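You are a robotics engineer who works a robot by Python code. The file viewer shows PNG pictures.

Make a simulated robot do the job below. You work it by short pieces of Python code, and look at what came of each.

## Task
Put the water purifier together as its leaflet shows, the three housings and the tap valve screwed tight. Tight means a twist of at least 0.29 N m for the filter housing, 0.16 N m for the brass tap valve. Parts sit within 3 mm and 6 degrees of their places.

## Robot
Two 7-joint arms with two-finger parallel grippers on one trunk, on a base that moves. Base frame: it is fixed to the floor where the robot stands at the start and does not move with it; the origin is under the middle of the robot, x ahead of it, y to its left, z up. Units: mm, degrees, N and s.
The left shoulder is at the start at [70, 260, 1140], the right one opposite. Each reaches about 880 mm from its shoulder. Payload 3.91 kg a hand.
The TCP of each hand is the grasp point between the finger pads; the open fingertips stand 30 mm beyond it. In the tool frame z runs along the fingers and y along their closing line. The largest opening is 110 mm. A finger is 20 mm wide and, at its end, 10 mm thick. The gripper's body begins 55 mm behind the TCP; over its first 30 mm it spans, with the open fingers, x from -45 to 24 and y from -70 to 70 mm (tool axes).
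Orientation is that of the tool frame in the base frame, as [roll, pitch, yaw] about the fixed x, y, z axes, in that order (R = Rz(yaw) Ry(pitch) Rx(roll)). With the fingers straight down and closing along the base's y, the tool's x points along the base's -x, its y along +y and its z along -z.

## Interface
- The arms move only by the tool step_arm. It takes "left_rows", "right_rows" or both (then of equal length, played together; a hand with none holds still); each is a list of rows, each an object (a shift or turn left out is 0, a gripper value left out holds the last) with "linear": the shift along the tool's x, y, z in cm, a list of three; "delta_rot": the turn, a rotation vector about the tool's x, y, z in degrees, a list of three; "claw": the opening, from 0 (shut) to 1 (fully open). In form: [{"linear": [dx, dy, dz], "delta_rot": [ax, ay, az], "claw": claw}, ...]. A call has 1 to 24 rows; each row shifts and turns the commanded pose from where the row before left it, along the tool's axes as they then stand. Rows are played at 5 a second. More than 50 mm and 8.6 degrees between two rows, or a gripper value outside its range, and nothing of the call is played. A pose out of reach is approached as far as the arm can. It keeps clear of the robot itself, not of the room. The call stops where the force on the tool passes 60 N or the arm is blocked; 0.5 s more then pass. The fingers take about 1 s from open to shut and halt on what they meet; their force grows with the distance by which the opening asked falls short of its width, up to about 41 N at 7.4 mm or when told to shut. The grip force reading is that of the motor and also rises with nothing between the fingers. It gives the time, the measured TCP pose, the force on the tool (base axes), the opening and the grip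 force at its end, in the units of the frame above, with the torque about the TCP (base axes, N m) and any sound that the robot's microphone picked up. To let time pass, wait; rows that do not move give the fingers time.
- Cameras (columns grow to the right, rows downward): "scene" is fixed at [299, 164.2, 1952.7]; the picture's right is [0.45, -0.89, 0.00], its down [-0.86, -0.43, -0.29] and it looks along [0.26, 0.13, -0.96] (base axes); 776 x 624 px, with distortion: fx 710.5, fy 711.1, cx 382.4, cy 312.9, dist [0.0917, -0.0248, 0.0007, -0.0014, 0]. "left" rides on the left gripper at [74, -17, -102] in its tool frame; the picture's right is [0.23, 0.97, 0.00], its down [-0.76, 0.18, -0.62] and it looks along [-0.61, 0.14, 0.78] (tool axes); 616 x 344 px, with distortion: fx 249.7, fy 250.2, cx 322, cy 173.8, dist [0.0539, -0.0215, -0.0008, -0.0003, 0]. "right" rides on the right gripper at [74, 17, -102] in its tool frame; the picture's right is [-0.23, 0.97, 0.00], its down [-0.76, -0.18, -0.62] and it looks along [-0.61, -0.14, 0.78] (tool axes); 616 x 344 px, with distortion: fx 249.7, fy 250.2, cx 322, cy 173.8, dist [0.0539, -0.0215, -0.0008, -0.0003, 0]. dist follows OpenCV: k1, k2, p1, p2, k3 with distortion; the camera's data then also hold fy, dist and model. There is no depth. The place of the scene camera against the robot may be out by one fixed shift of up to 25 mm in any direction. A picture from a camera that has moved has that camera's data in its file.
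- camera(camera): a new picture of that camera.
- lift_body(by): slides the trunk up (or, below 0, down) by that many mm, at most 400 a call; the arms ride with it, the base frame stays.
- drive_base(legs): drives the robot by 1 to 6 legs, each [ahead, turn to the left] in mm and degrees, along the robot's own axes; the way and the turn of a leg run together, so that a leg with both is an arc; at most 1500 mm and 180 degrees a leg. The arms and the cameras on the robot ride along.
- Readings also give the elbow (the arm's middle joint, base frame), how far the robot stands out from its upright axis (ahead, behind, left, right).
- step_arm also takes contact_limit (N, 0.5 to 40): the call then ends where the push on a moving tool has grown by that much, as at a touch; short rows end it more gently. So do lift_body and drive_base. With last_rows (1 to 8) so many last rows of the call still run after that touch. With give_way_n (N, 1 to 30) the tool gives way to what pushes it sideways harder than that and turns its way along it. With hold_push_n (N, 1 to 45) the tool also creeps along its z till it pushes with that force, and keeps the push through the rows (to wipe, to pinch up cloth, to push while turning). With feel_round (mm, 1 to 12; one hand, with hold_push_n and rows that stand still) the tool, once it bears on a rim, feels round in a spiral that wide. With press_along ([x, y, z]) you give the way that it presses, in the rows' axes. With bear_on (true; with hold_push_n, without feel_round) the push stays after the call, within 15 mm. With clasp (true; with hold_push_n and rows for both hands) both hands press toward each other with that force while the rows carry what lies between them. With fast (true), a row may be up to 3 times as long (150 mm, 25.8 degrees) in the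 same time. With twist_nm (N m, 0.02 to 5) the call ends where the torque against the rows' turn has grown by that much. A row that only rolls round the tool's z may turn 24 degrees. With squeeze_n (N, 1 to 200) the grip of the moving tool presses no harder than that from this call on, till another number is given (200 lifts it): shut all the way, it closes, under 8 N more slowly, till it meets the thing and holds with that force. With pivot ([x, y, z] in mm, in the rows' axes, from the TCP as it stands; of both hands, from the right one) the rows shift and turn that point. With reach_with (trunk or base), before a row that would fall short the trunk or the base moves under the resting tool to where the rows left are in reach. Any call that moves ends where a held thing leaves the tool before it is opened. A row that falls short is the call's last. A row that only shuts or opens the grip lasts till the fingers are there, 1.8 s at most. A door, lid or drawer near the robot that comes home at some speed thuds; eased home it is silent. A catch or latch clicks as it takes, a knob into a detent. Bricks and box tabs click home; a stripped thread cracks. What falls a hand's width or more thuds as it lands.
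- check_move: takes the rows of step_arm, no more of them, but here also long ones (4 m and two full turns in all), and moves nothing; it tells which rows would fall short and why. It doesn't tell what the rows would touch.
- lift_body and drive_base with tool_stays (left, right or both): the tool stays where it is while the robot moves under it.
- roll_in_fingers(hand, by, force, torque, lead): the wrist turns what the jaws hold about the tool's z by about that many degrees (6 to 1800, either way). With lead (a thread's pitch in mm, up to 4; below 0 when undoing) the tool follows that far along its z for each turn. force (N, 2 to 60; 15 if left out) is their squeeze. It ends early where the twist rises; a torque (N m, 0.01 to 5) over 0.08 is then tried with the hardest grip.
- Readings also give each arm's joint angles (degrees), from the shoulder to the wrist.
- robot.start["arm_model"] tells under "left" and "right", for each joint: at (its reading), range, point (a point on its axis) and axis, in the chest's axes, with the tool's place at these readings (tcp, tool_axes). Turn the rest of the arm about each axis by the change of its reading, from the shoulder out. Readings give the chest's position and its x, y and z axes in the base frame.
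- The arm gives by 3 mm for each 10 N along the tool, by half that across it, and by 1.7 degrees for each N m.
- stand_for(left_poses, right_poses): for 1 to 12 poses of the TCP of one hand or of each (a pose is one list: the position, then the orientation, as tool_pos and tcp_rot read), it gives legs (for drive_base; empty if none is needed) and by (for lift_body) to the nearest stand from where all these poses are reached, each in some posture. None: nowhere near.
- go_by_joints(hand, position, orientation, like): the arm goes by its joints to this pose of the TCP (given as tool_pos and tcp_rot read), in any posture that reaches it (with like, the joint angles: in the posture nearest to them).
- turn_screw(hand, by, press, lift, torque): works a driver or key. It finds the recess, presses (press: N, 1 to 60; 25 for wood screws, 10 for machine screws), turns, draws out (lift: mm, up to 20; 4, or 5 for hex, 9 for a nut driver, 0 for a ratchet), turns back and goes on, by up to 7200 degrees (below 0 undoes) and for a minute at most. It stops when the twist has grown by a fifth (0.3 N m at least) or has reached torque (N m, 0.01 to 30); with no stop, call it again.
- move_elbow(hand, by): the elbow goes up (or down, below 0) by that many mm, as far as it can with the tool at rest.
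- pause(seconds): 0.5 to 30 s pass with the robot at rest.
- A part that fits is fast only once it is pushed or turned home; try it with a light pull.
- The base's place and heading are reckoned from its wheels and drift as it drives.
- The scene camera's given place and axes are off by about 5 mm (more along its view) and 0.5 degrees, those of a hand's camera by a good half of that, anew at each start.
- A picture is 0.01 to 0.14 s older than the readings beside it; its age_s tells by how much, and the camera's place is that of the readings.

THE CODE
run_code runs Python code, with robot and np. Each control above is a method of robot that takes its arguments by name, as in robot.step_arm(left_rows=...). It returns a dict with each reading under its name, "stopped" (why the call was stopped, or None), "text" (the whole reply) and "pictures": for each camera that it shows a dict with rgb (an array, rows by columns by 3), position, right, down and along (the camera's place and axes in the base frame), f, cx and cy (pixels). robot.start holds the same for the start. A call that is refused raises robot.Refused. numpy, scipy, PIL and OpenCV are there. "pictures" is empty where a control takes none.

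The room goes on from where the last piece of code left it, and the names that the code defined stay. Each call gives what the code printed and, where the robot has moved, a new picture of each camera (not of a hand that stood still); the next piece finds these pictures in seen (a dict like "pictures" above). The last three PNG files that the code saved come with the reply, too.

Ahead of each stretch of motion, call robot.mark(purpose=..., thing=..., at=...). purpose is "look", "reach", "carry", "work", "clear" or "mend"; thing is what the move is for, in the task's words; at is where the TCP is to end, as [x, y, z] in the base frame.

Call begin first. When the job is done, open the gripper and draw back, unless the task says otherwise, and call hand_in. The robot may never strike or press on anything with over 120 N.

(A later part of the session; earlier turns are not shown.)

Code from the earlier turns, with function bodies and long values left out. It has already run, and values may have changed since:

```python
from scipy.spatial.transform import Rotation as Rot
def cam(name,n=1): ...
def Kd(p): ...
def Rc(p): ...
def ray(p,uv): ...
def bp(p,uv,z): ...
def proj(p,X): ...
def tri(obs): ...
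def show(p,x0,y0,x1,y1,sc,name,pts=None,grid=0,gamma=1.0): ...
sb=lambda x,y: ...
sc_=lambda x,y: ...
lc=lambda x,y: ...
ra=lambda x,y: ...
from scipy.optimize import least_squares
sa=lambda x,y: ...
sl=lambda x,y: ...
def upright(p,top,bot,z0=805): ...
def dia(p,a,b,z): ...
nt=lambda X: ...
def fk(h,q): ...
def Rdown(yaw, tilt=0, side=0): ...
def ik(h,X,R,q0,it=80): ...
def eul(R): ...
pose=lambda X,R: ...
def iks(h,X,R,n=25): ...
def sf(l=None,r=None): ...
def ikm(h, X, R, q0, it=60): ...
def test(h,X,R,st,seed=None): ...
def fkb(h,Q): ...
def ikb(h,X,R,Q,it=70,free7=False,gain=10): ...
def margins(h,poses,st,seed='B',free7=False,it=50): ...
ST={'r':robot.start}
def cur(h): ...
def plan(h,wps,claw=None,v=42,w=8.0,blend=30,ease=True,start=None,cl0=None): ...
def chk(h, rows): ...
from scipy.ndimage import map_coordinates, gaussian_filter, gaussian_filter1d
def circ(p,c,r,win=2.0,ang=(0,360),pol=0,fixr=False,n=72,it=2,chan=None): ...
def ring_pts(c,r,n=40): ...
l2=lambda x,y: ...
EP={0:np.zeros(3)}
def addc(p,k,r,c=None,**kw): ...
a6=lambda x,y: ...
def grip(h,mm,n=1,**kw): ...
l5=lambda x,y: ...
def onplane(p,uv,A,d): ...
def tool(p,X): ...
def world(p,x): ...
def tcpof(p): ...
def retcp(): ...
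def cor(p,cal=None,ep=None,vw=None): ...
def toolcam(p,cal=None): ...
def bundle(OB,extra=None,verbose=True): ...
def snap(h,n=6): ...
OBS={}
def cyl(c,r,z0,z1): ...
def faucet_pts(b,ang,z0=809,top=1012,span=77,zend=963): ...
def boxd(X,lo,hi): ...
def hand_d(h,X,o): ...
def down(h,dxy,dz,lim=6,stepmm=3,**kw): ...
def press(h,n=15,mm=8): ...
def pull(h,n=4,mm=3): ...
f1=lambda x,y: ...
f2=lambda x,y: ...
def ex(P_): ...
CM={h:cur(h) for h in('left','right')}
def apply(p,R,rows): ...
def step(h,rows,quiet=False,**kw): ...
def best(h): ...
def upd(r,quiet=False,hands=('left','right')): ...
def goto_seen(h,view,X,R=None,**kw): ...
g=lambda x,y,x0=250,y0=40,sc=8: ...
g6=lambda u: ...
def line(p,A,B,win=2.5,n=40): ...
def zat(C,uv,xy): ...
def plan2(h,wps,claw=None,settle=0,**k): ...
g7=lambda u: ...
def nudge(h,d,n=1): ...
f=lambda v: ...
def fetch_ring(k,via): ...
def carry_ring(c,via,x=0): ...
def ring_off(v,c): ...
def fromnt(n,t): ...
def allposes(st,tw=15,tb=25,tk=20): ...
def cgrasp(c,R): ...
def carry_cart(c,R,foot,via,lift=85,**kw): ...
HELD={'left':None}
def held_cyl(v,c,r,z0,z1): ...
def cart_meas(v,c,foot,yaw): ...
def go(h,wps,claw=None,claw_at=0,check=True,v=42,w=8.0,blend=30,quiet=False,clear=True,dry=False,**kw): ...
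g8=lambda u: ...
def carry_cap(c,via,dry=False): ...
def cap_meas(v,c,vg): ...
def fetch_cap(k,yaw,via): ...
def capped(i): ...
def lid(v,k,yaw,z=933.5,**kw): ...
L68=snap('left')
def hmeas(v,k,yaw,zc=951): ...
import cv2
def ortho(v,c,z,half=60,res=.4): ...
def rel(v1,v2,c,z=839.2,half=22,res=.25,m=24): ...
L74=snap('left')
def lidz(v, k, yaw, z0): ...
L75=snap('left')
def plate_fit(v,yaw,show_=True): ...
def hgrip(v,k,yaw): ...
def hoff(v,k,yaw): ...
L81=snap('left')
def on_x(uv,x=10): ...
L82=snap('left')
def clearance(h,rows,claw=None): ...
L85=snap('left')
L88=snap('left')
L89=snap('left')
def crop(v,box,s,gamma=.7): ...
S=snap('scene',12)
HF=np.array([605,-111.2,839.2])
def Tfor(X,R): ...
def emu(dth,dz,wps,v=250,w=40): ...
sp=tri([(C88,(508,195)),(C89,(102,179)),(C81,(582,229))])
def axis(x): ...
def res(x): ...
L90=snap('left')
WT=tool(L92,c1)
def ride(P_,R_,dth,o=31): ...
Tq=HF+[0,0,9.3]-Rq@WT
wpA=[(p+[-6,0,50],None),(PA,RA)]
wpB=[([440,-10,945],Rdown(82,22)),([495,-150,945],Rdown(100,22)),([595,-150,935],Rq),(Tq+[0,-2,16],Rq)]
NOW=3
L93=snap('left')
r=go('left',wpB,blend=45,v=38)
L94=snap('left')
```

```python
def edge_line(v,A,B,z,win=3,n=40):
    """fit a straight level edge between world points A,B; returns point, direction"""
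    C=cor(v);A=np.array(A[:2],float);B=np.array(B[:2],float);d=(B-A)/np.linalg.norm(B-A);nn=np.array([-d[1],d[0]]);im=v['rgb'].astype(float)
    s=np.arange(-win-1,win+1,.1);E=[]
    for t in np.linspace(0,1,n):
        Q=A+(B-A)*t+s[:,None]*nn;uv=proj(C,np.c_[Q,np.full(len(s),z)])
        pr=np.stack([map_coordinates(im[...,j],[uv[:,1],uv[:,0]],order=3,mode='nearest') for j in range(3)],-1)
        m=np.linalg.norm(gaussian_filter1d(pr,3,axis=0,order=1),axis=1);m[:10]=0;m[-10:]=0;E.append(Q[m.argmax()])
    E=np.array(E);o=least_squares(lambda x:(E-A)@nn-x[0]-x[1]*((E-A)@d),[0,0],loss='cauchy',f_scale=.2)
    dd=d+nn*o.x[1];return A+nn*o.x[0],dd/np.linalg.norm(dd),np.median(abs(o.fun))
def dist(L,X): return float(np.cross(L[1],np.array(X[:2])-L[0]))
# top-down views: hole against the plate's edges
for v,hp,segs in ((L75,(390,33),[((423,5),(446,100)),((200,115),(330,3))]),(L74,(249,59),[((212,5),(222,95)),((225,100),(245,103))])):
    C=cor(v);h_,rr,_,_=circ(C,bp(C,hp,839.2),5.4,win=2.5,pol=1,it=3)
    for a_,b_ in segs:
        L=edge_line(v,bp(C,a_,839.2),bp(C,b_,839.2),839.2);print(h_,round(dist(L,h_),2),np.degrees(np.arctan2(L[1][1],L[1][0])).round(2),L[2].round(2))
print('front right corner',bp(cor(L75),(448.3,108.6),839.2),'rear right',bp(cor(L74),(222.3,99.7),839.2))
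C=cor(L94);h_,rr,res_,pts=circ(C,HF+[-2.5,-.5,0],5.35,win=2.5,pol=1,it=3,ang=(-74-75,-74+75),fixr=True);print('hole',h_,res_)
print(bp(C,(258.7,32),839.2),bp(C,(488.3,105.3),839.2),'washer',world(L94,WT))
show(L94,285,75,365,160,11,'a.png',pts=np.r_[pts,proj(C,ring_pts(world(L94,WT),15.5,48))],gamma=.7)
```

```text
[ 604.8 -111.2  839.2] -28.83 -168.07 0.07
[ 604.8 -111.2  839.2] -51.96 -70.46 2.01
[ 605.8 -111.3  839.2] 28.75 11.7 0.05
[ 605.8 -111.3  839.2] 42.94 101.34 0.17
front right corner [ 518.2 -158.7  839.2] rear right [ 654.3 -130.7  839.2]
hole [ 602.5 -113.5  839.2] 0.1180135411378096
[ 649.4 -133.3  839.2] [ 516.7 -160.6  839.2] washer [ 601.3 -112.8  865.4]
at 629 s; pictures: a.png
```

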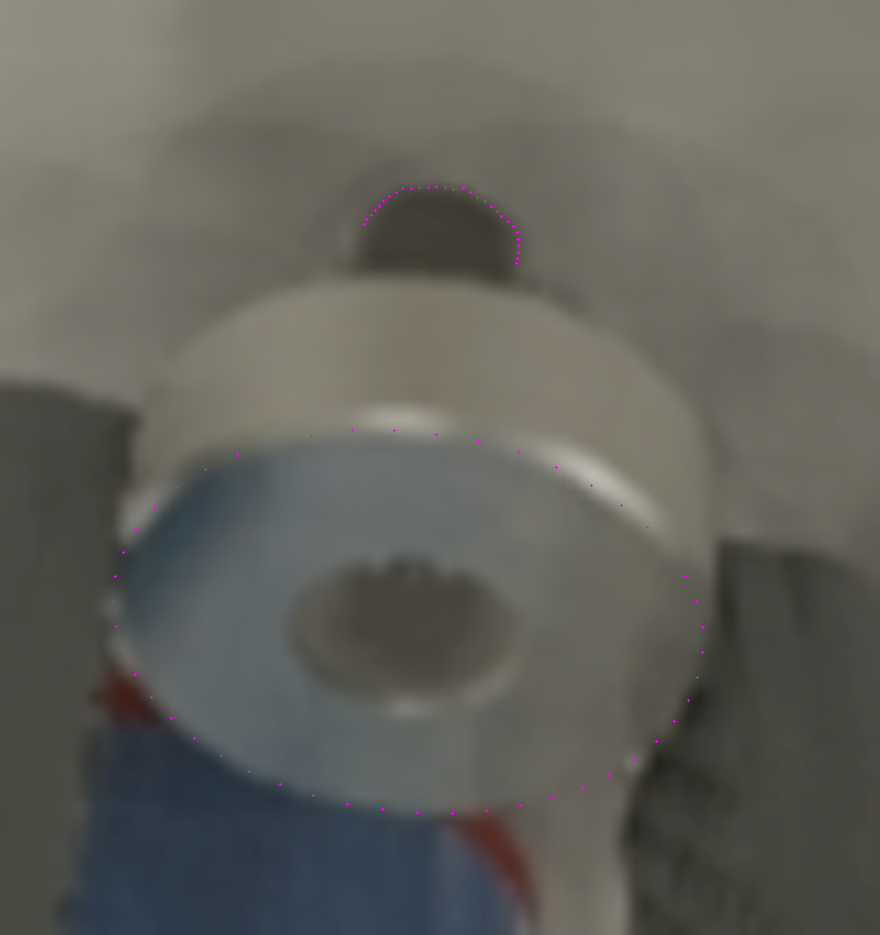

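```python
r=down('left',np.array([-.5,.7]),21,lim=4,stepmm=2.5)
L95=snap('left')
def plate_rel(v,show_=True):
    C=cor(v);A=bp(C,(0,0),0)
    h0=np.array([602.5,-113.5]);e=np.array([np.cos(np.radians(11.6)),np.sin(np.radians(11.6))]);f=np.array([-e[1],e[0]])
    Lr=edge_line(v,h0-f*28.8-e*85,h0-f*28.8+e*35,839.2,win=4)
    Lb=edge_line(v,h0+e*42-f*24,h0+e*42+f*70,839.2,win=4)
    Lf=edge_line(v,h0-e*93.5-f*24,h0-e*93.5+f*12,839.2,win=4)
    W0=world(v,WT);print('right',dist(Lr,W0).__round__(2),'rear',round(dist(Lb,W0),2),'front',round(dist(Lf,W0),2),'res',[round(x[2],2) for x in (Lr,Lb,Lf)],[round(float(np.degrees(np.arctan2(x[1][1],x[1][0]))),1) for x in (Lr,Lb,Lf)],W0)
    return Lr,Lb,Lf
plate_rel(L94);plate_rel(L95)
show(L95,220,20,500,220,4.4,'a.png',gamma=.7)
```

```text
t 631.1 stopped: stopped in row 10 (left hand): the force on the tool changed by as much as was asked; the commanded pose now lies on the row's line, as far along as the tool got
  left [606.0, -118.8, 870.6] [179.9, 22.1, -74.3] F [-0.2, 0.4, 0.3] M [0.01, -0.02, 0.02] open 30.2 gf 18.6 q [70, -6, -131, 52, -66, 19, -56]
right 29.85 rear 43.45 front -93.6 res [np.float64(0.15), np.float64(0.06), np.float64(0.08)] [11.5, 101.1, 102.1] [ 601.3 -112.8  865.3]
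right 29.49 rear 43.69 front -93.05 res [np.float64(0.1), np.float64(0.1), np.float64(0.09)] [11.4, 101.1, 102.2] [ 603.  -114.3  848.3]
at 631 s; pictures: scene, left, a.png
```

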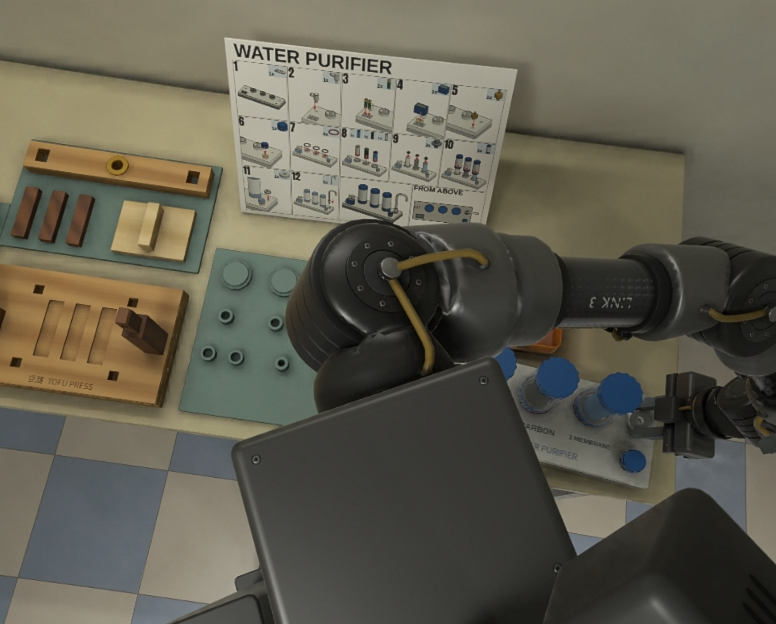

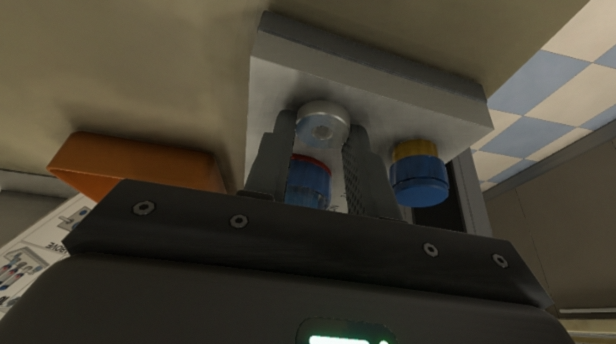

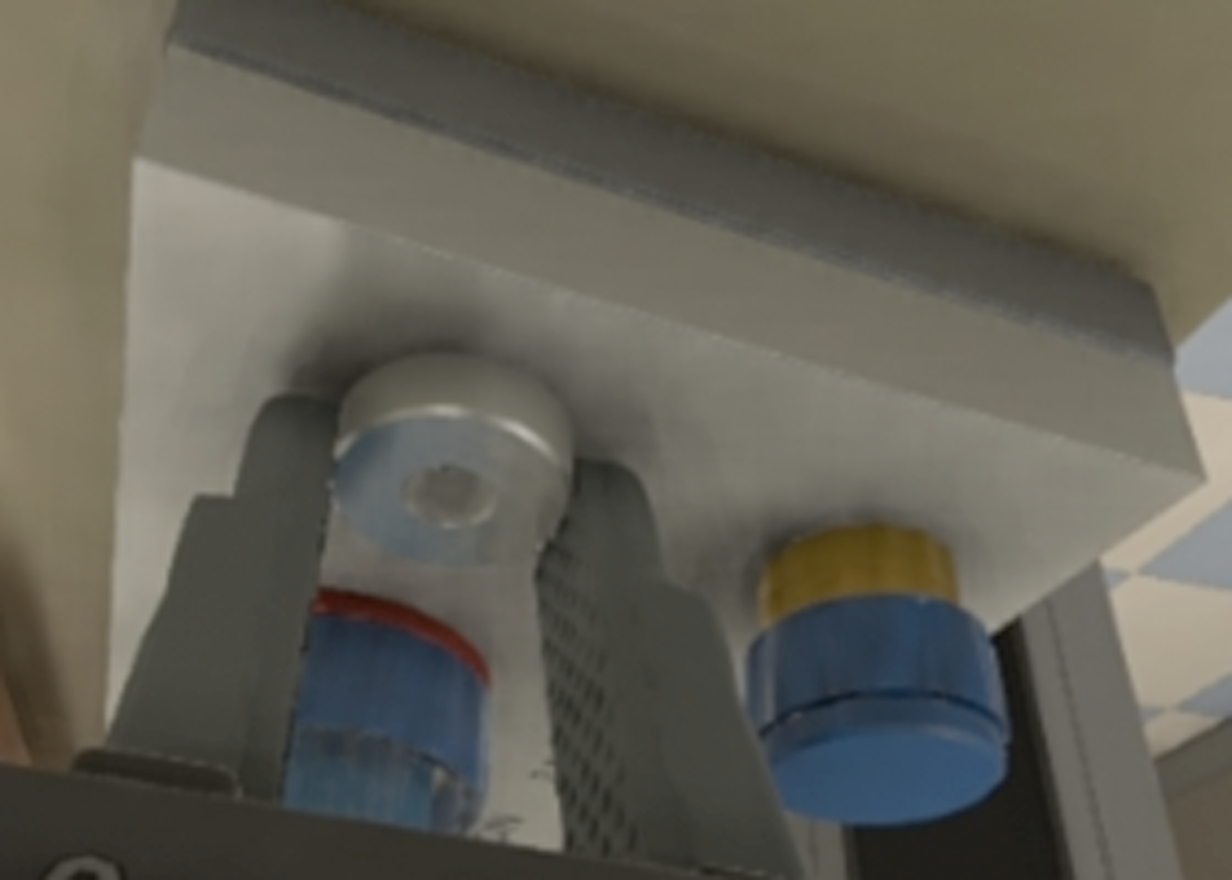

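```python
r=nudge('left',[1.1,-.3,0],2)
L96=snap('left');plate_rel(L96);print(ST['r']['left_wrist_force'],ST['r']['left_tool_pos'])
show(L96,285,75,365,160,11,'a.png',pts=proj(cor(L96),ring_pts(world(L96,WT),15.5,48)),gamma=.7)
```

```text
right 28.91 rear 43.39 front -93.84 res [np.float64(0.1), np.float64(0.06), np.float64(0.11)] [11.3, 101.2, 102.3] [ 602.3 -114.4  848.6]
[-0.9, 0.7, 0.8] [604.3, -120.3, 872.1]
at 632 s; pictures: scene, a.png
```

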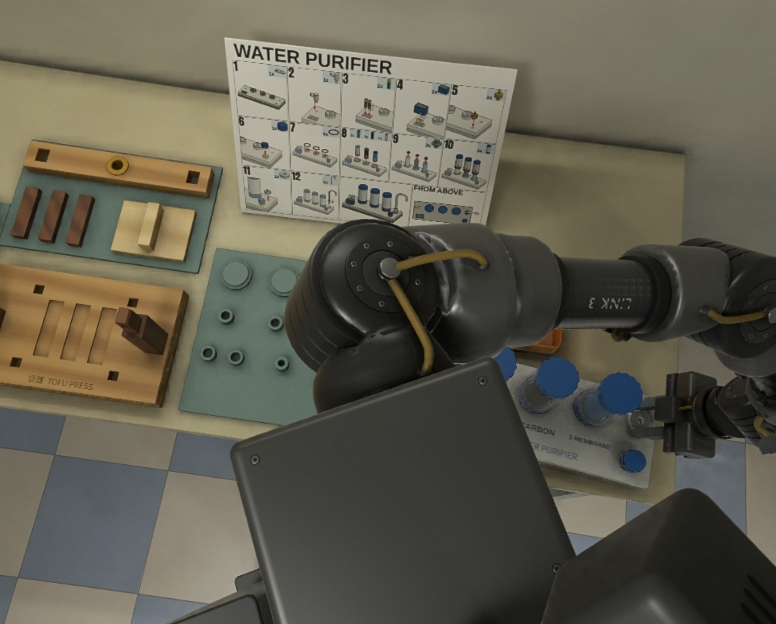

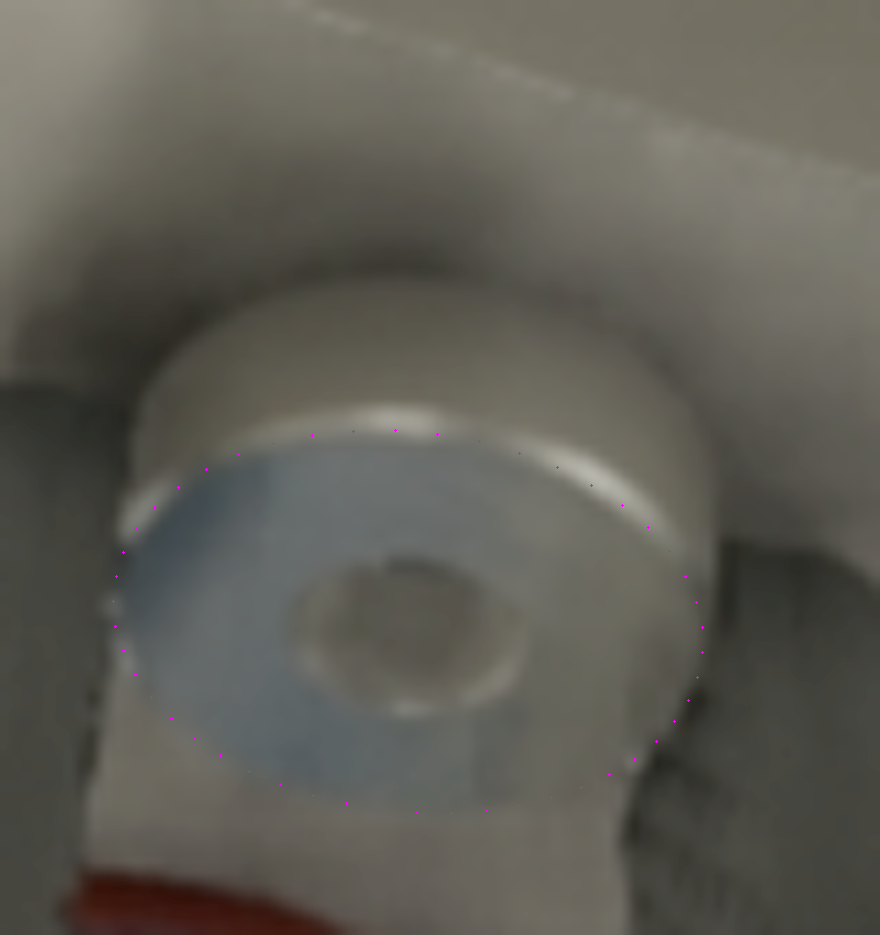

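```python
def tube_edges(v,A,rt,win=3.5,skip=None):
    """for axis points A (ordered), find the two outlines in the picture; returns mid pixels, widths(mm), indices"""
    C=cor(v);im=v['rgb'].astype(float);out=[]
    for i in range(1,len(A)-1):
        t=A[i+1]-A[i-1];w_=A[i]-C['position'];nn=np.cross(t,w_);nn/=np.linalg.norm(nn)
        if np.dot(w_,C['along'])<10: continue
        s=np.arange(-rt-win-1,rt+win+1,.1);uv=proj(C,A[i]+s[:,None]*nn)
        if uv.min()<1 or uv[:,0].max()>im.shape[1]-2 or uv[:,1].max()>im.shape[0]-2: continue
        if skip is not None and skip(uv): continue
        pr=np.stack([map_coordinates(im[...,j],[uv[:,1],uv[:,0]],order=3,mode='nearest') for j in range(3)],-1)
        m=np.linalg.norm(gaussian_filter1d(pr,3,axis=0,order=1),axis=1)
        k=int(round(2*rt/.1));best_=None
        for dk in range(-6,7):
            sc=np.minimum(m[:-(k+dk)],m[k+dk:])+.2*(m[:-(k+dk)]+m[k+dk:]);j=sc.argmax()
            if best_ is None or sc[j]>best_[0]: best_=(sc[j],j,j+k+dk)
        out.append((i,uv[best_[1]],uv[best_[2]],s[best_[2]]-s[best_[1]],best_[0]))
    return out
from matplotlib.path import Path as MP
BODY=MP([(57,242),(120,175),(185,178),(230,110),(255,95),(275,100),(360,120),(400,125),(440,190),(470,222),(515,236),(558,303),(616,344),(0,344),(0,300)])
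skip=lambda uv:BODY.contains_points(uv).any()
def axis2(x,n=1):
    bx,by,ang,span,top,zend,rt,tx,ty=x[:9]
    d=np.array([np.cos(np.radians(ang)),np.sin(np.radians(ang)),0]);rr=span/2;zc=top-rr
    pts=np.array([[0,0,z] for z in np.linspace(880,zc,22*n)]+[d*(rr-rr*np.cos(a))+[0,0,zc+rr*np.sin(a)] for a in np.linspace(0,np.pi,24*n)[1:-1]]+[d*span+[0,0,z] for z in np.linspace(zc,zend,3*n)])
    return Rot.from_rotvec([-ty/100,tx/100,0]).apply(pts-[0,0,860])+[bx,by,860]
def fit_faucet(x,views,it=3,win=4):
    for k in range(it):
        obs=[]
        for v in views:
            for i,a,b,w_,sc in tube_edges(v,axis2(x),x[6],win=win if k==0 else 2.5,skip=skip): obs.append((cor(v),a,b))
        P_=np.array([o[0]['position'] for o in obs for _ in (0,1)],float);D=np.array([ray(o[0],o[j]) for o in obs for j in (1,2)])
        def f(x):
            A=axis2(x,10);w_=A[None]-P_[:,None];d=np.linalg.norm(w_-(w_*D[:,None]).sum(2)[...,None]*D[:,None],axis=2).min(1)
            return np.r_[d-x[6],axis2(x)[-1]-sp[0]]
        o=least_squares(f,x,loss='cauchy',f_scale=.5,x_scale=1,diff_step=None);x=o.x
        print(np.round(x,2).tolist(),len(obs),np.median(abs(o.fun)).round(2))
    return x,obs
x0=np.array([627,316,-137,72,1008,962,5.7,-1,-1.])
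FX2,obs=fit_faucet(x0,[L81,L82,L88,L89,L90],it=4)
for nm,v,box in (('a',L88,(420,130,590,310)),('b',L89,(0,30,150,250)),('c',L82,(0,60,150,280))):
    pp=np.array([o[j] for o in obs if np.allclose(o[0]['position'],cor(v)['position']) for j in (1,2)]).reshape(-1,2)
    show(v,*box,4.5,nm+'.png',pts=np.r_[pp,proj(cor(v),axis2(FX2))],gamma=.7)
```

```text
Traceback (most recent call last):
  File "code179", line 18, in <module>
    from matplotlib.path import Path as MP
ModuleNotFoundError: No module named 'matplotlib'
at 632 s; pictures: none, as the robot has not moved
```

```python
MASK=np.zeros((344,616),np.uint8);cv2.fillPoly(MASK,[np.array([(57,242),(120,175),(185,178),(230,110),(255,95),(275,100),(360,120),(400,125),(440,190),(470,222),(515,236),(558,303),(616,344),(0,344),(0,300)])],1)
skip=lambda uv:MASK[uv[:,1].astype(int),uv[:,0].astype(int)].any()
def axis2(x,n=1):
    bx,by,ang,span,top,zend,rt,tx,ty=x[:9]
    d=np.array([np.cos(np.radians(ang)),np.sin(np.radians(ang)),0]);rr=span/2;zc=top-rr
    pts=np.array([[0,0,z] for z in np.linspace(880,zc,22*n)]+[d*(rr-rr*np.cos(a))+[0,0,zc+rr*np.sin(a)] for a in np.linspace(0,np.pi,24*n)[1:-1]]+[d*span+[0,0,z] for z in np.linspace(zc,zend,3*n)])
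    return Rot.from_rotvec([-ty/100,tx/100,0]).apply(pts-[0,0,860])+[bx,by,860]
def fit_faucet(x,views,it=3,win=4):
    for k in range(it):
        obs=[]
        for v in views:
            for i,a,b,w_,sc in tube_edges(v,axis2(x),x[6],win=win if k==0 else 2.5,skip=skip): obs.append((cor(v),a,b))
        P_=np.array([o[0]['position'] for o in obs for _ in (0,1)],float);D=np.array([ray(o[0],o[j]) for o in obs for j in (1,2)])
        def f(x):
            A=axis2(x,10);w_=A[None]-P_[:,None];d=np.linalg.norm(w_-(w_*D[:,None]).sum(2)[...,None]*D[:,None],axis=2).min(1)
            return np.r_[d-x[6],axis2(x)[-1]-sp[0]]
        o=least_squares(f,x,loss='cauchy',f_scale=.5);x=o.x
        print(np.round(x,2).tolist(),len(obs),np.median(abs(o.fun)).round(2))
    return x,obs
x0=np.array([627,316,-137,70,1008,962,5.7,-1.5,-2.])
FX2,obs=fit_faucet(x0,[L81,L82,L88,L89,L90],it=4)
for nm,v,box in (('a',L88,(420,130,590,310)),('b',L89,(0,30,150,250)),('c',L82,(0,60,150,280))):
    pp=np.array([o[j] for o in obs if np.allclose(o[0]['position'],cor(v)['position']) for j in (1,2)]).reshape(-1,2)
    show(v,*box,4.5,nm+'.png',pts=np.r_[pp,proj(cor(v),axis2(FX2))],gamma=.7)
```

```text
[626.76, 313.72, -138.41, 69.42, 1010.97, 964.15, 5.78, -2.14, -2.12] 62 0.12
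[626.7, 313.83, -138.98, 67.8, 1011.69, 964.11, 5.8, -2.03, -2.26] 66 0.12
[626.79, 313.96, -139.05, 67.8, 1011.4, 964.37, 5.8, -2.19, -2.62] 67 0.12
[626.81, 314.07, -138.84, 68.19, 1012.35, 964.45, 5.81, -2.22, -2.75] 66 0.11
at 632 s; pictures: a.png, b.png, c.png
```

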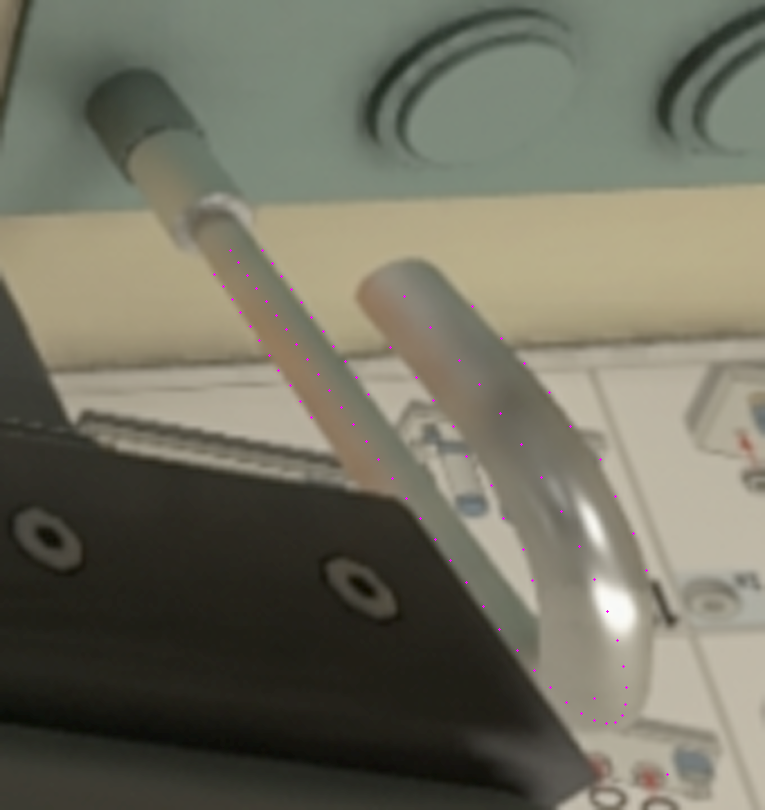

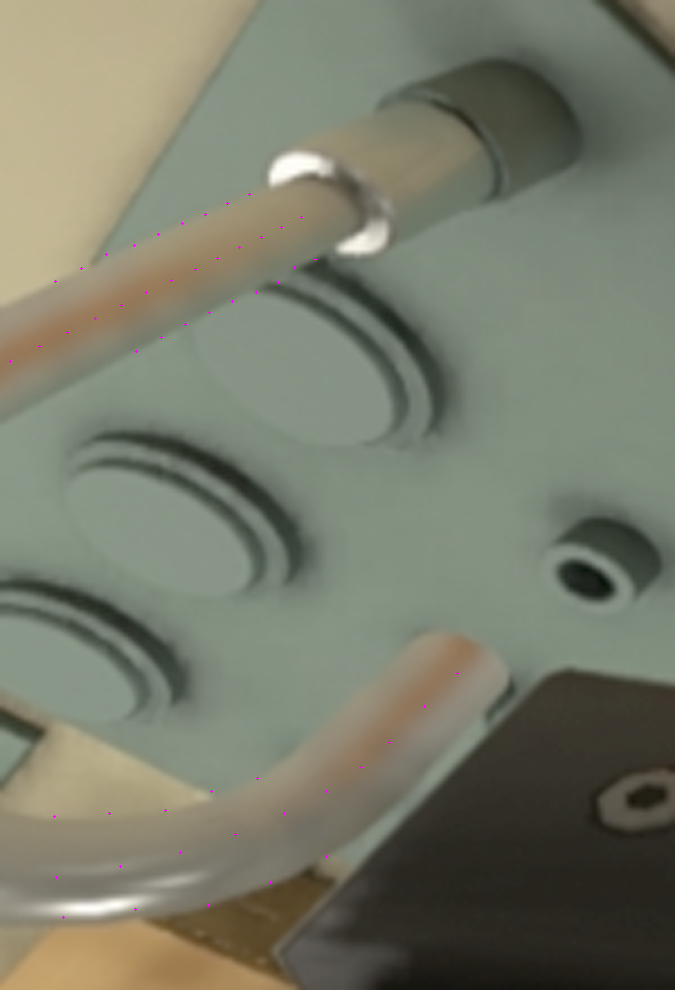

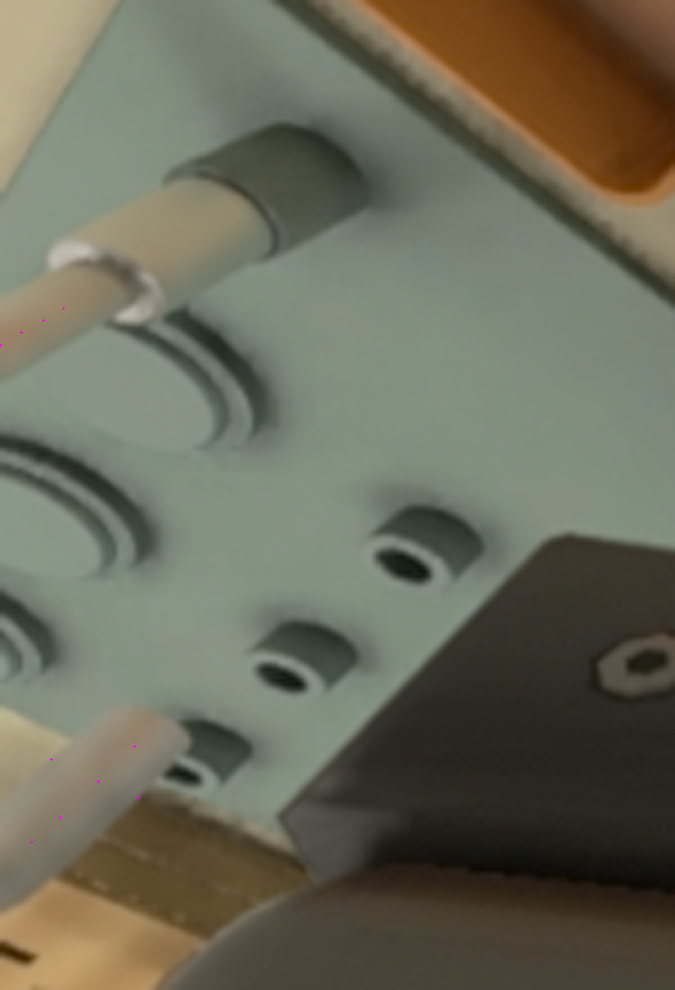

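```python
A=axis2(FX2);A=np.r_[A,[[627.5,315,z] for z in np.arange(810,880,6)]]
OBS['faucet']=np.array([p_+e for p_ in A for e in 6.*np.r_[np.eye(3),-np.eye(3)]])
HELD.pop('left',None)
p,R0=best('left');Rf=Rdown(-139,-1.9);Tf=np.array([622.7,309.7,980]);hovf=Tf-Rf[:,2]*72
wp=[(p-R0[:,2]*45,None),([640,-150,1035],Rdown(130,12)),([690,40,1065],Rdown(170,0)),([675,240,1068],Rdown(205,0)),(hovf,Rf)]
go('left',wp,dry=True,claw=46,blend=45,v=40)
print(chk('left',plan2('left',wp+[(Tf,None),(Tf+[1,1,40],None),([690,240,1045],Rdown(-125)),([690,-60,1050],Rdown(-90)),([603,-113,1040],Rdown(-78.5)),([603,-113,995],None)],blend=30,v=100,w=20)))
```

```text
18 left hand would fall short: row 16, 17, 18 (row 16: joint 3, 4 at its end (1 is at the shoulder); short by 30.0 mm and 6.0 degrees; the last pose is in reach with the trunk moved by -400.0 mm; with reach_with the robot looks for a place from which the rows are in reach)
clearance {'knob': 8, 'h3': 25, 'faucet': 14}
left hand would fall short: row 7, 8 (row 7: joint 3, 4 at its end (1 is at the shoulder); short by 74.0 mm and 14.0 degrees; another posture of the arm reaches the last pose; with reach_with the robot looks for a place from which the rows are in reach)
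at 632 s; pictures: scene
```

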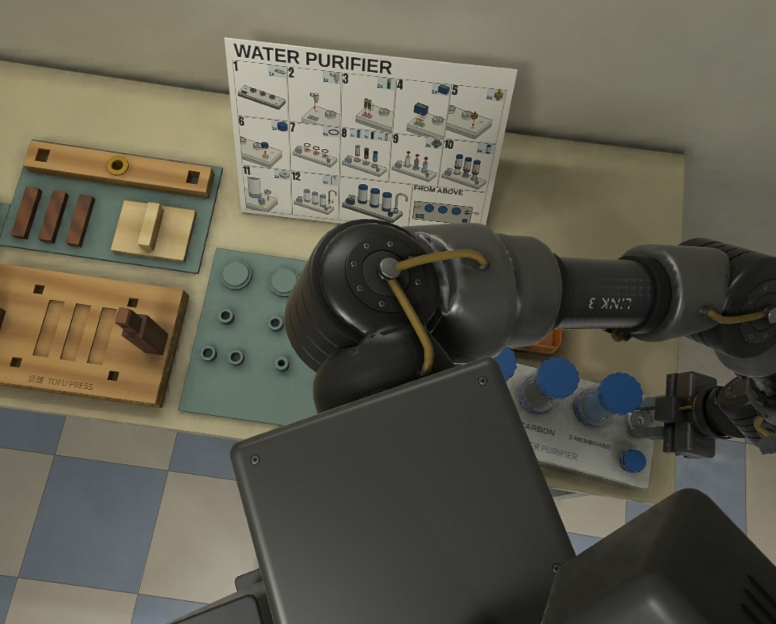

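```python
B0=np.array([197.6,124.9,0])
pre=[(p-R0[:,2]*45,None),([640,-150,1035],Rdown(130,12)),([690,40,1045],Rdown(170,0)),([700,240,1020],Rdown(205,0)),([690,368,1000],Rf)]
for z in (980,1000,1015,1030):
    print(z,chk('left',plan2('left',pre+[(Tf,None),(Tf+[0,0,z-979],None)],blend=0,v=60,w=16))[:160])
for dth in (10,15,20):
    print(dth,emu(dth,0,[([690,0,1050],Rdown(160)),([680,240,1068],Rdown(205)),(hovf+[0,0,15],Rf),(Tf,None),(Tf+[0,0,45],None),([690,240,1045],Rdown(-125)),([690,-60,1050],Rdown(-90)),([603,-113,1040],Rdown(-78.5)),([603,-113,985],None)],v=100,w=20)[:200])
```

```text
980 every row is in reach
1000 every row is in reach
1015 every row is in reach
1030 left hand would fall short: row 16 (row 16: joint 4 at its end (1 is at the shoulder); short by 16.0 mm and 0.0 degrees; the last pose is in reach with the trun
10 left hand would fall short: row 6 (row 6: joint 3, 4 at its end (1 is at the shoulder); short by 36.0 mm and 6.0 degrees; another posture of the arm reaches the last pose; with reach_with the robot lo
15 every row is in reach
20 every row is in reach
at 632 s; pictures: scene
```

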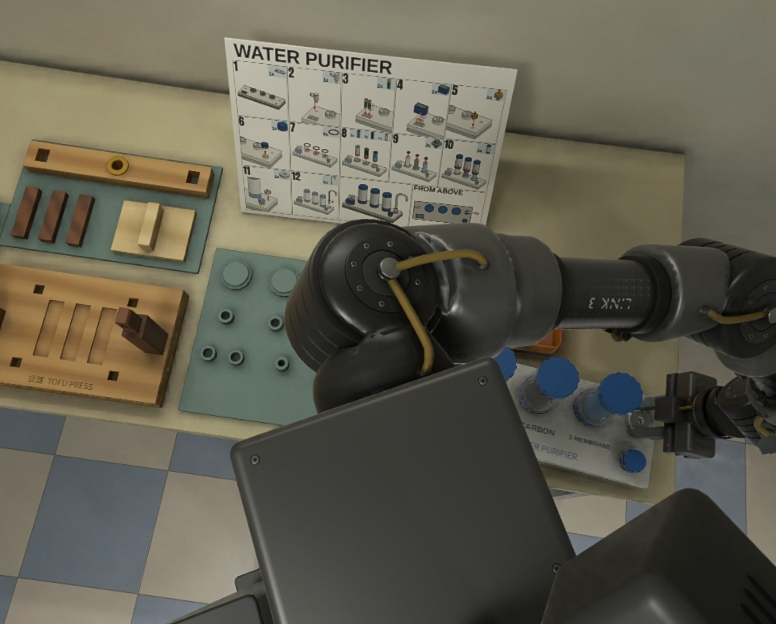

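```python
print(emu(19,0,[([690,0,1050],Rdown(160)),([680,240,1068],Rdown(205)),(hovf+[0,0,15],Rf),(Tf,None),(Tf+[0,0,55],None),([690,240,1055],Rdown(-125)),([690,-60,1055],Rdown(-90)),([603,-113,1045],Rdown(-78.5)),([603,-113,985],None)],v=100,w=20))
robot.mark(purpose='clear',thing='chrome washer',at=[640,-150,1050])
r=grip('left',45,quiet=True)
wp=[(p-R0[:,2]*48,None),([640,-150,1050],Rdown(135,5))]
r=go('left',wp,blend=25,v=34,clear=6)
L97=snap('left')
robot.mark(purpose='reach',thing='faucet',at=Tf.tolist())
r=robot.drive_base(legs=[[0,19]]);upd(r,hands=('left',));CM['left']=cur('left');NOW=4
print([l for l in r['text'].split('\n') if l.startswith(('robot x','chest pos'))])
L98=snap('left');show(L97,0,0,616,344,2,'a.png');show(L98,0,0,616,344,2,'b.png',pts=proj(cor(L98),axis2(FX2)))
S=snap('scene',10);show(S,590,370,680,480,9,'c.png',gamma=.8)
```

```text
every row is in reach
clearance {'knob': 5, 'h3': 24}
Traceback (most recent call last):
  File "code183", line 5, in <module>
    r=go('left',wp,blend=25,v=34,clear=6)
  File "code110", line 11, in go
    if not dry and d and min(d.values())<(8 if clear is True else clear): raise RuntimeError('too near')
                                                                          ^^^^^^^^^^^^^^^^^^^^^^^^^^^^^^
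RuntimeError: too near
at 632 s; pictures: scene, left
```

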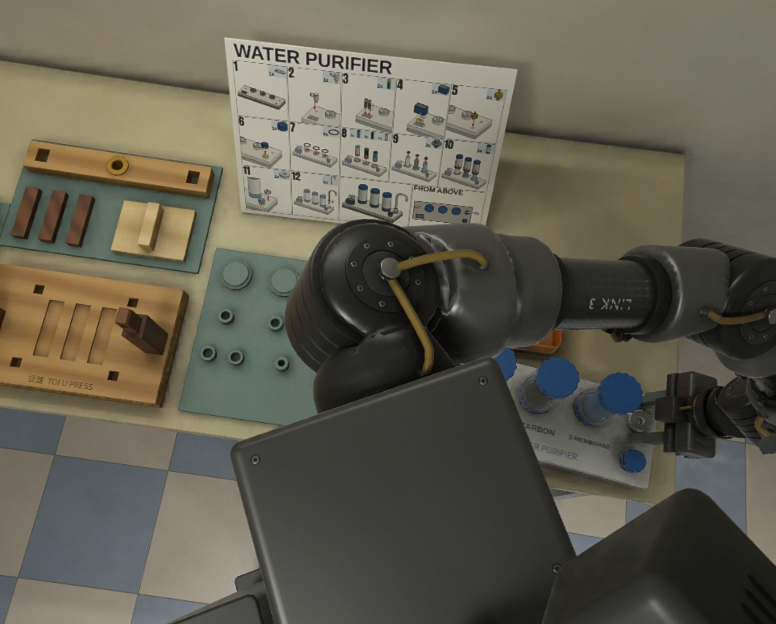

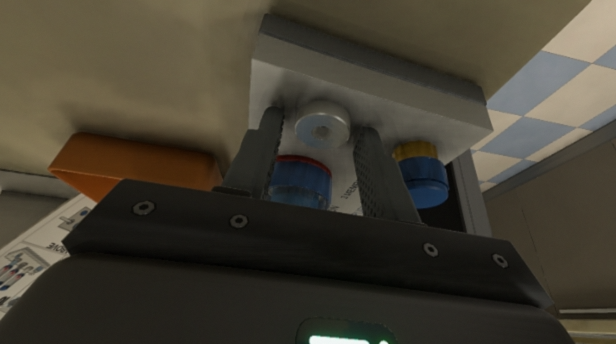

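```python
robot.mark(purpose='clear',thing='chrome washer',at=[640,-150,1050])
r=go('left',wp,blend=25,v=34,clear=4)
L97=snap('left')
robot.mark(purpose='reach',thing='faucet',at=Tf.tolist())
r=robot.drive_base(legs=[[0,19]]);upd(r,hands=('left',));CM['left']=cur('left');NOW=4
print([l for l in r['text'].split('\n') if l.startswith(('robot x','chest pos'))])
L98=snap('left');show(L97,0,0,616,344,2,'a.png');show(L98,0,0,616,344,2,'b.png',pts=proj(cor(L98),axis2(FX2)))
S=snap('scene',10);show(S,590,370,680,480,9,'c.png',gamma=.8)
```

```text
clearance {'knob': 5, 'h3': 24}
t 634.4 stopped: no
  left [638.4, -147.7, 1053.7] [-180.0, 5.1, -45.0] F [0.5, 0.6, 0.3] M [0.02, 0.01, -0.01] open 45.0 gf 0.0 q [90, 14, -112, 91, -69, 4, -13]
   landed off [-1.6  2.3  3.7] [0.1 0.1 0. ]
t 636.0 stopped: no
  left [703.4, 12.2, 1052.6] [-179.9, 4.9, -25.8] F [-0.2, -0.4, -0.3] M [0.0, -0.01, -0.03] open 45.0 gf 0.1 q [90, 14, -112, 91, -69, 4, -13]
['robot x, y, heading: [196.7, 126.8, -26.3]', 'chest position: [196.7, 123.4, 1421.8]']
at 636 s; pictures: scene, right, left, a.png, b.png, c.png
```

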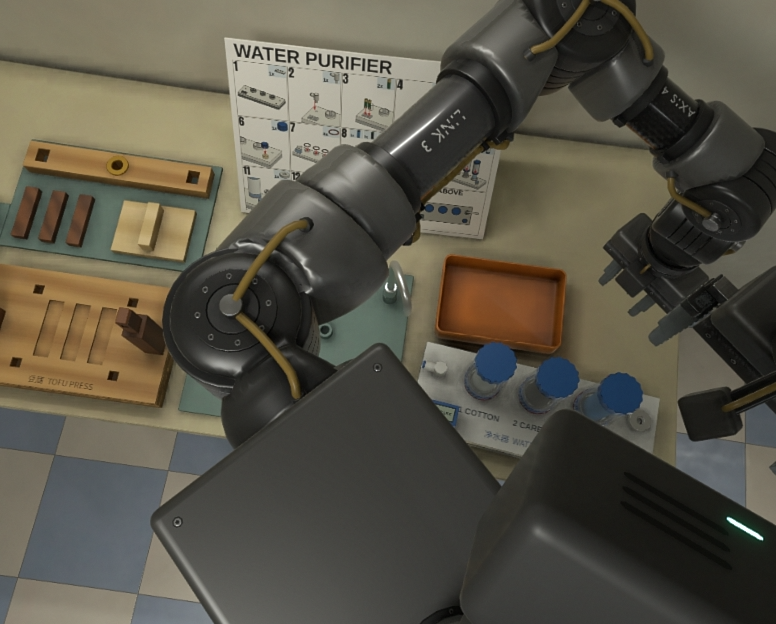

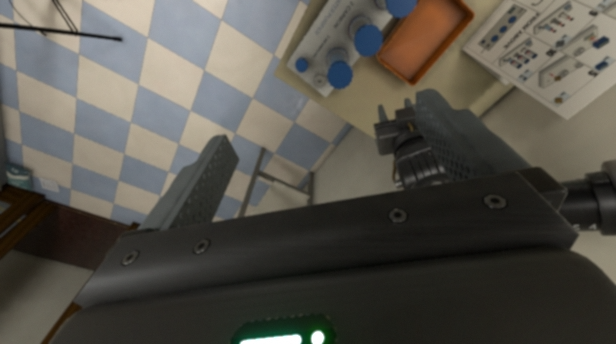

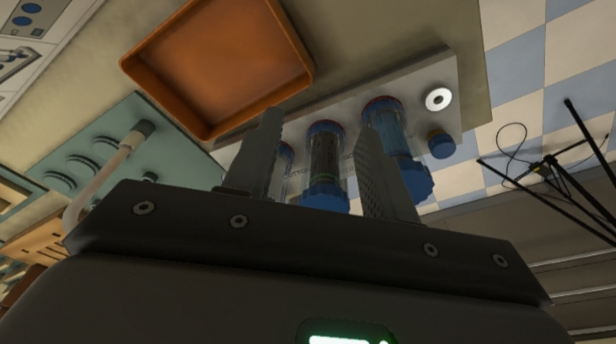

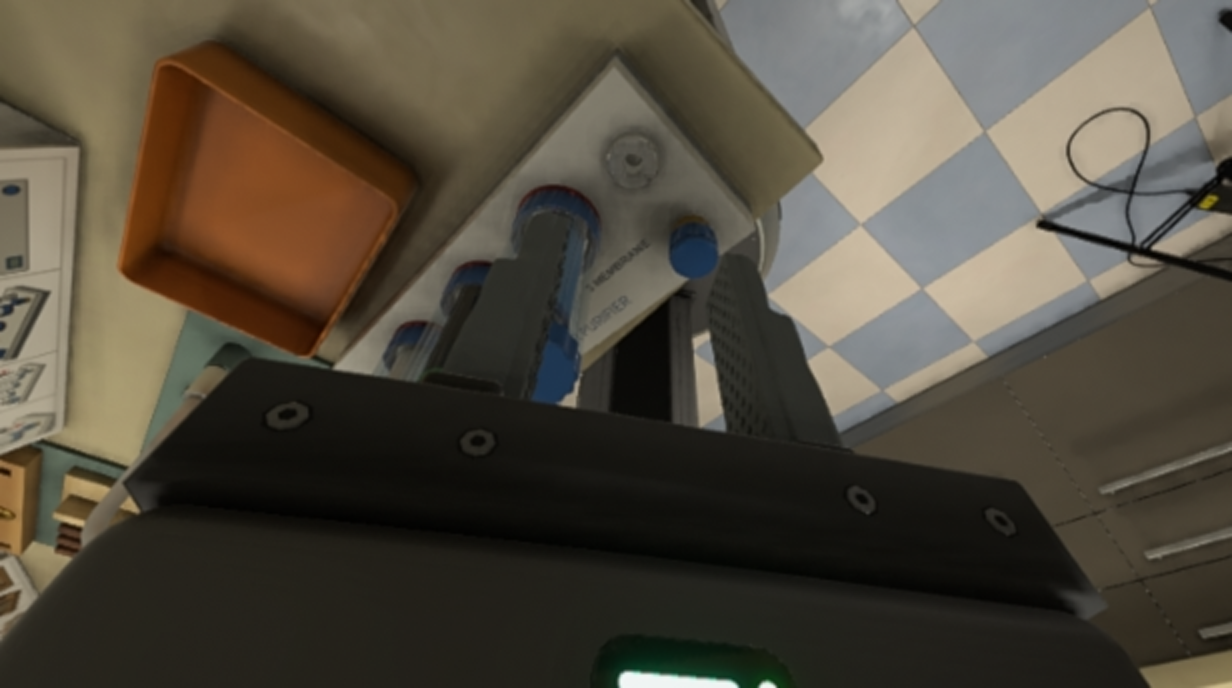

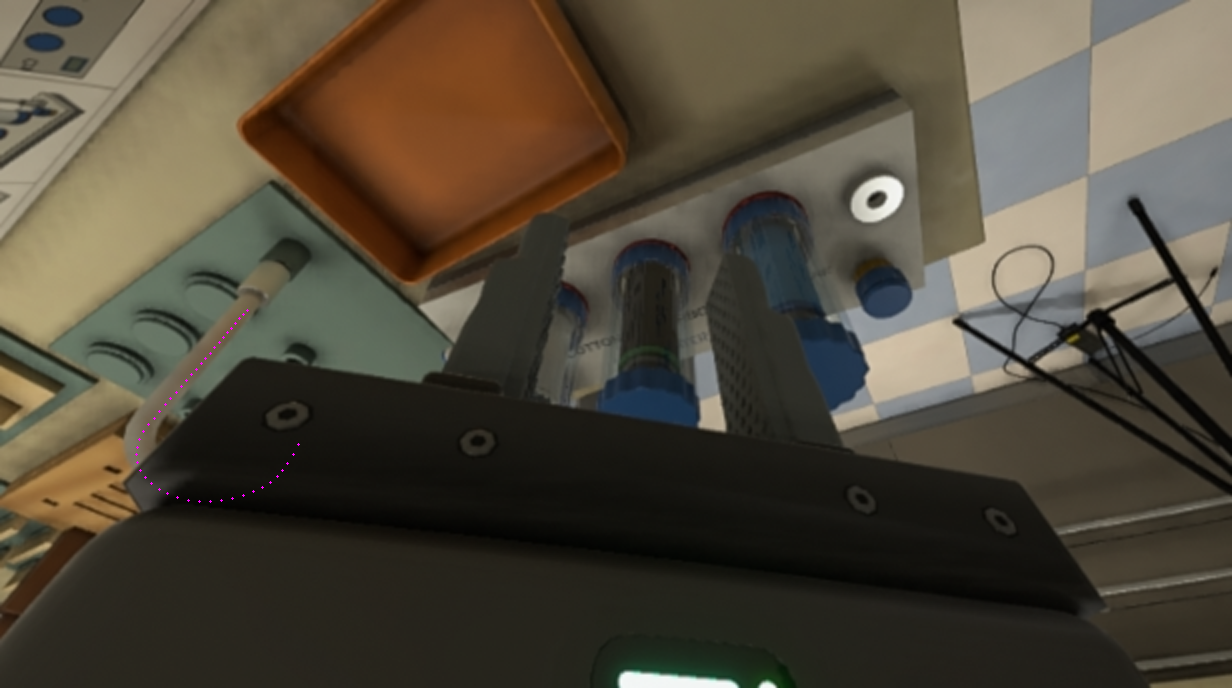

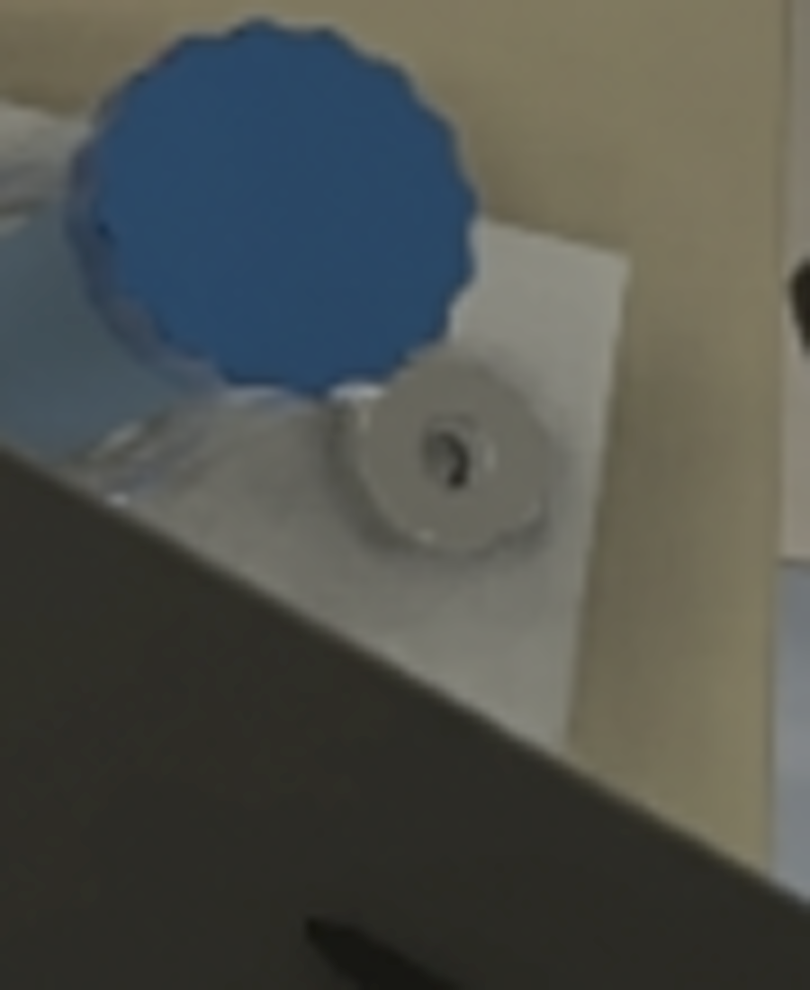

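```python
hovf=Tf+[2,1,0]-Rf[:,2]*78
wp=[([690,220,1068],Rdown(200,0)),(hovf,Rf)]
r=go('left',wp,blend=50,v=36)
L99=snap('left');show(L99,160,0,480,220,3.8,'a.png',pts=proj(cor(L99),axis2(FX2)),gamma=.8)
```

```text
clearance {'faucet': 18}
t 638.5 stopped: no
  left [623.0, 309.4, 1058.7] [180.0, -1.7, 41.2] F [-0.7, -0.1, -0.1] M [0.01, 0.01, -0.03] open 45.0 gf 0.0 q [89, 58, -118, 142, -73, -24, 58]
   landed off [0.3 0.4 0.7] [-0.1  0.2  0.2]
at 638 s; pictures: scene, left, a.png
```

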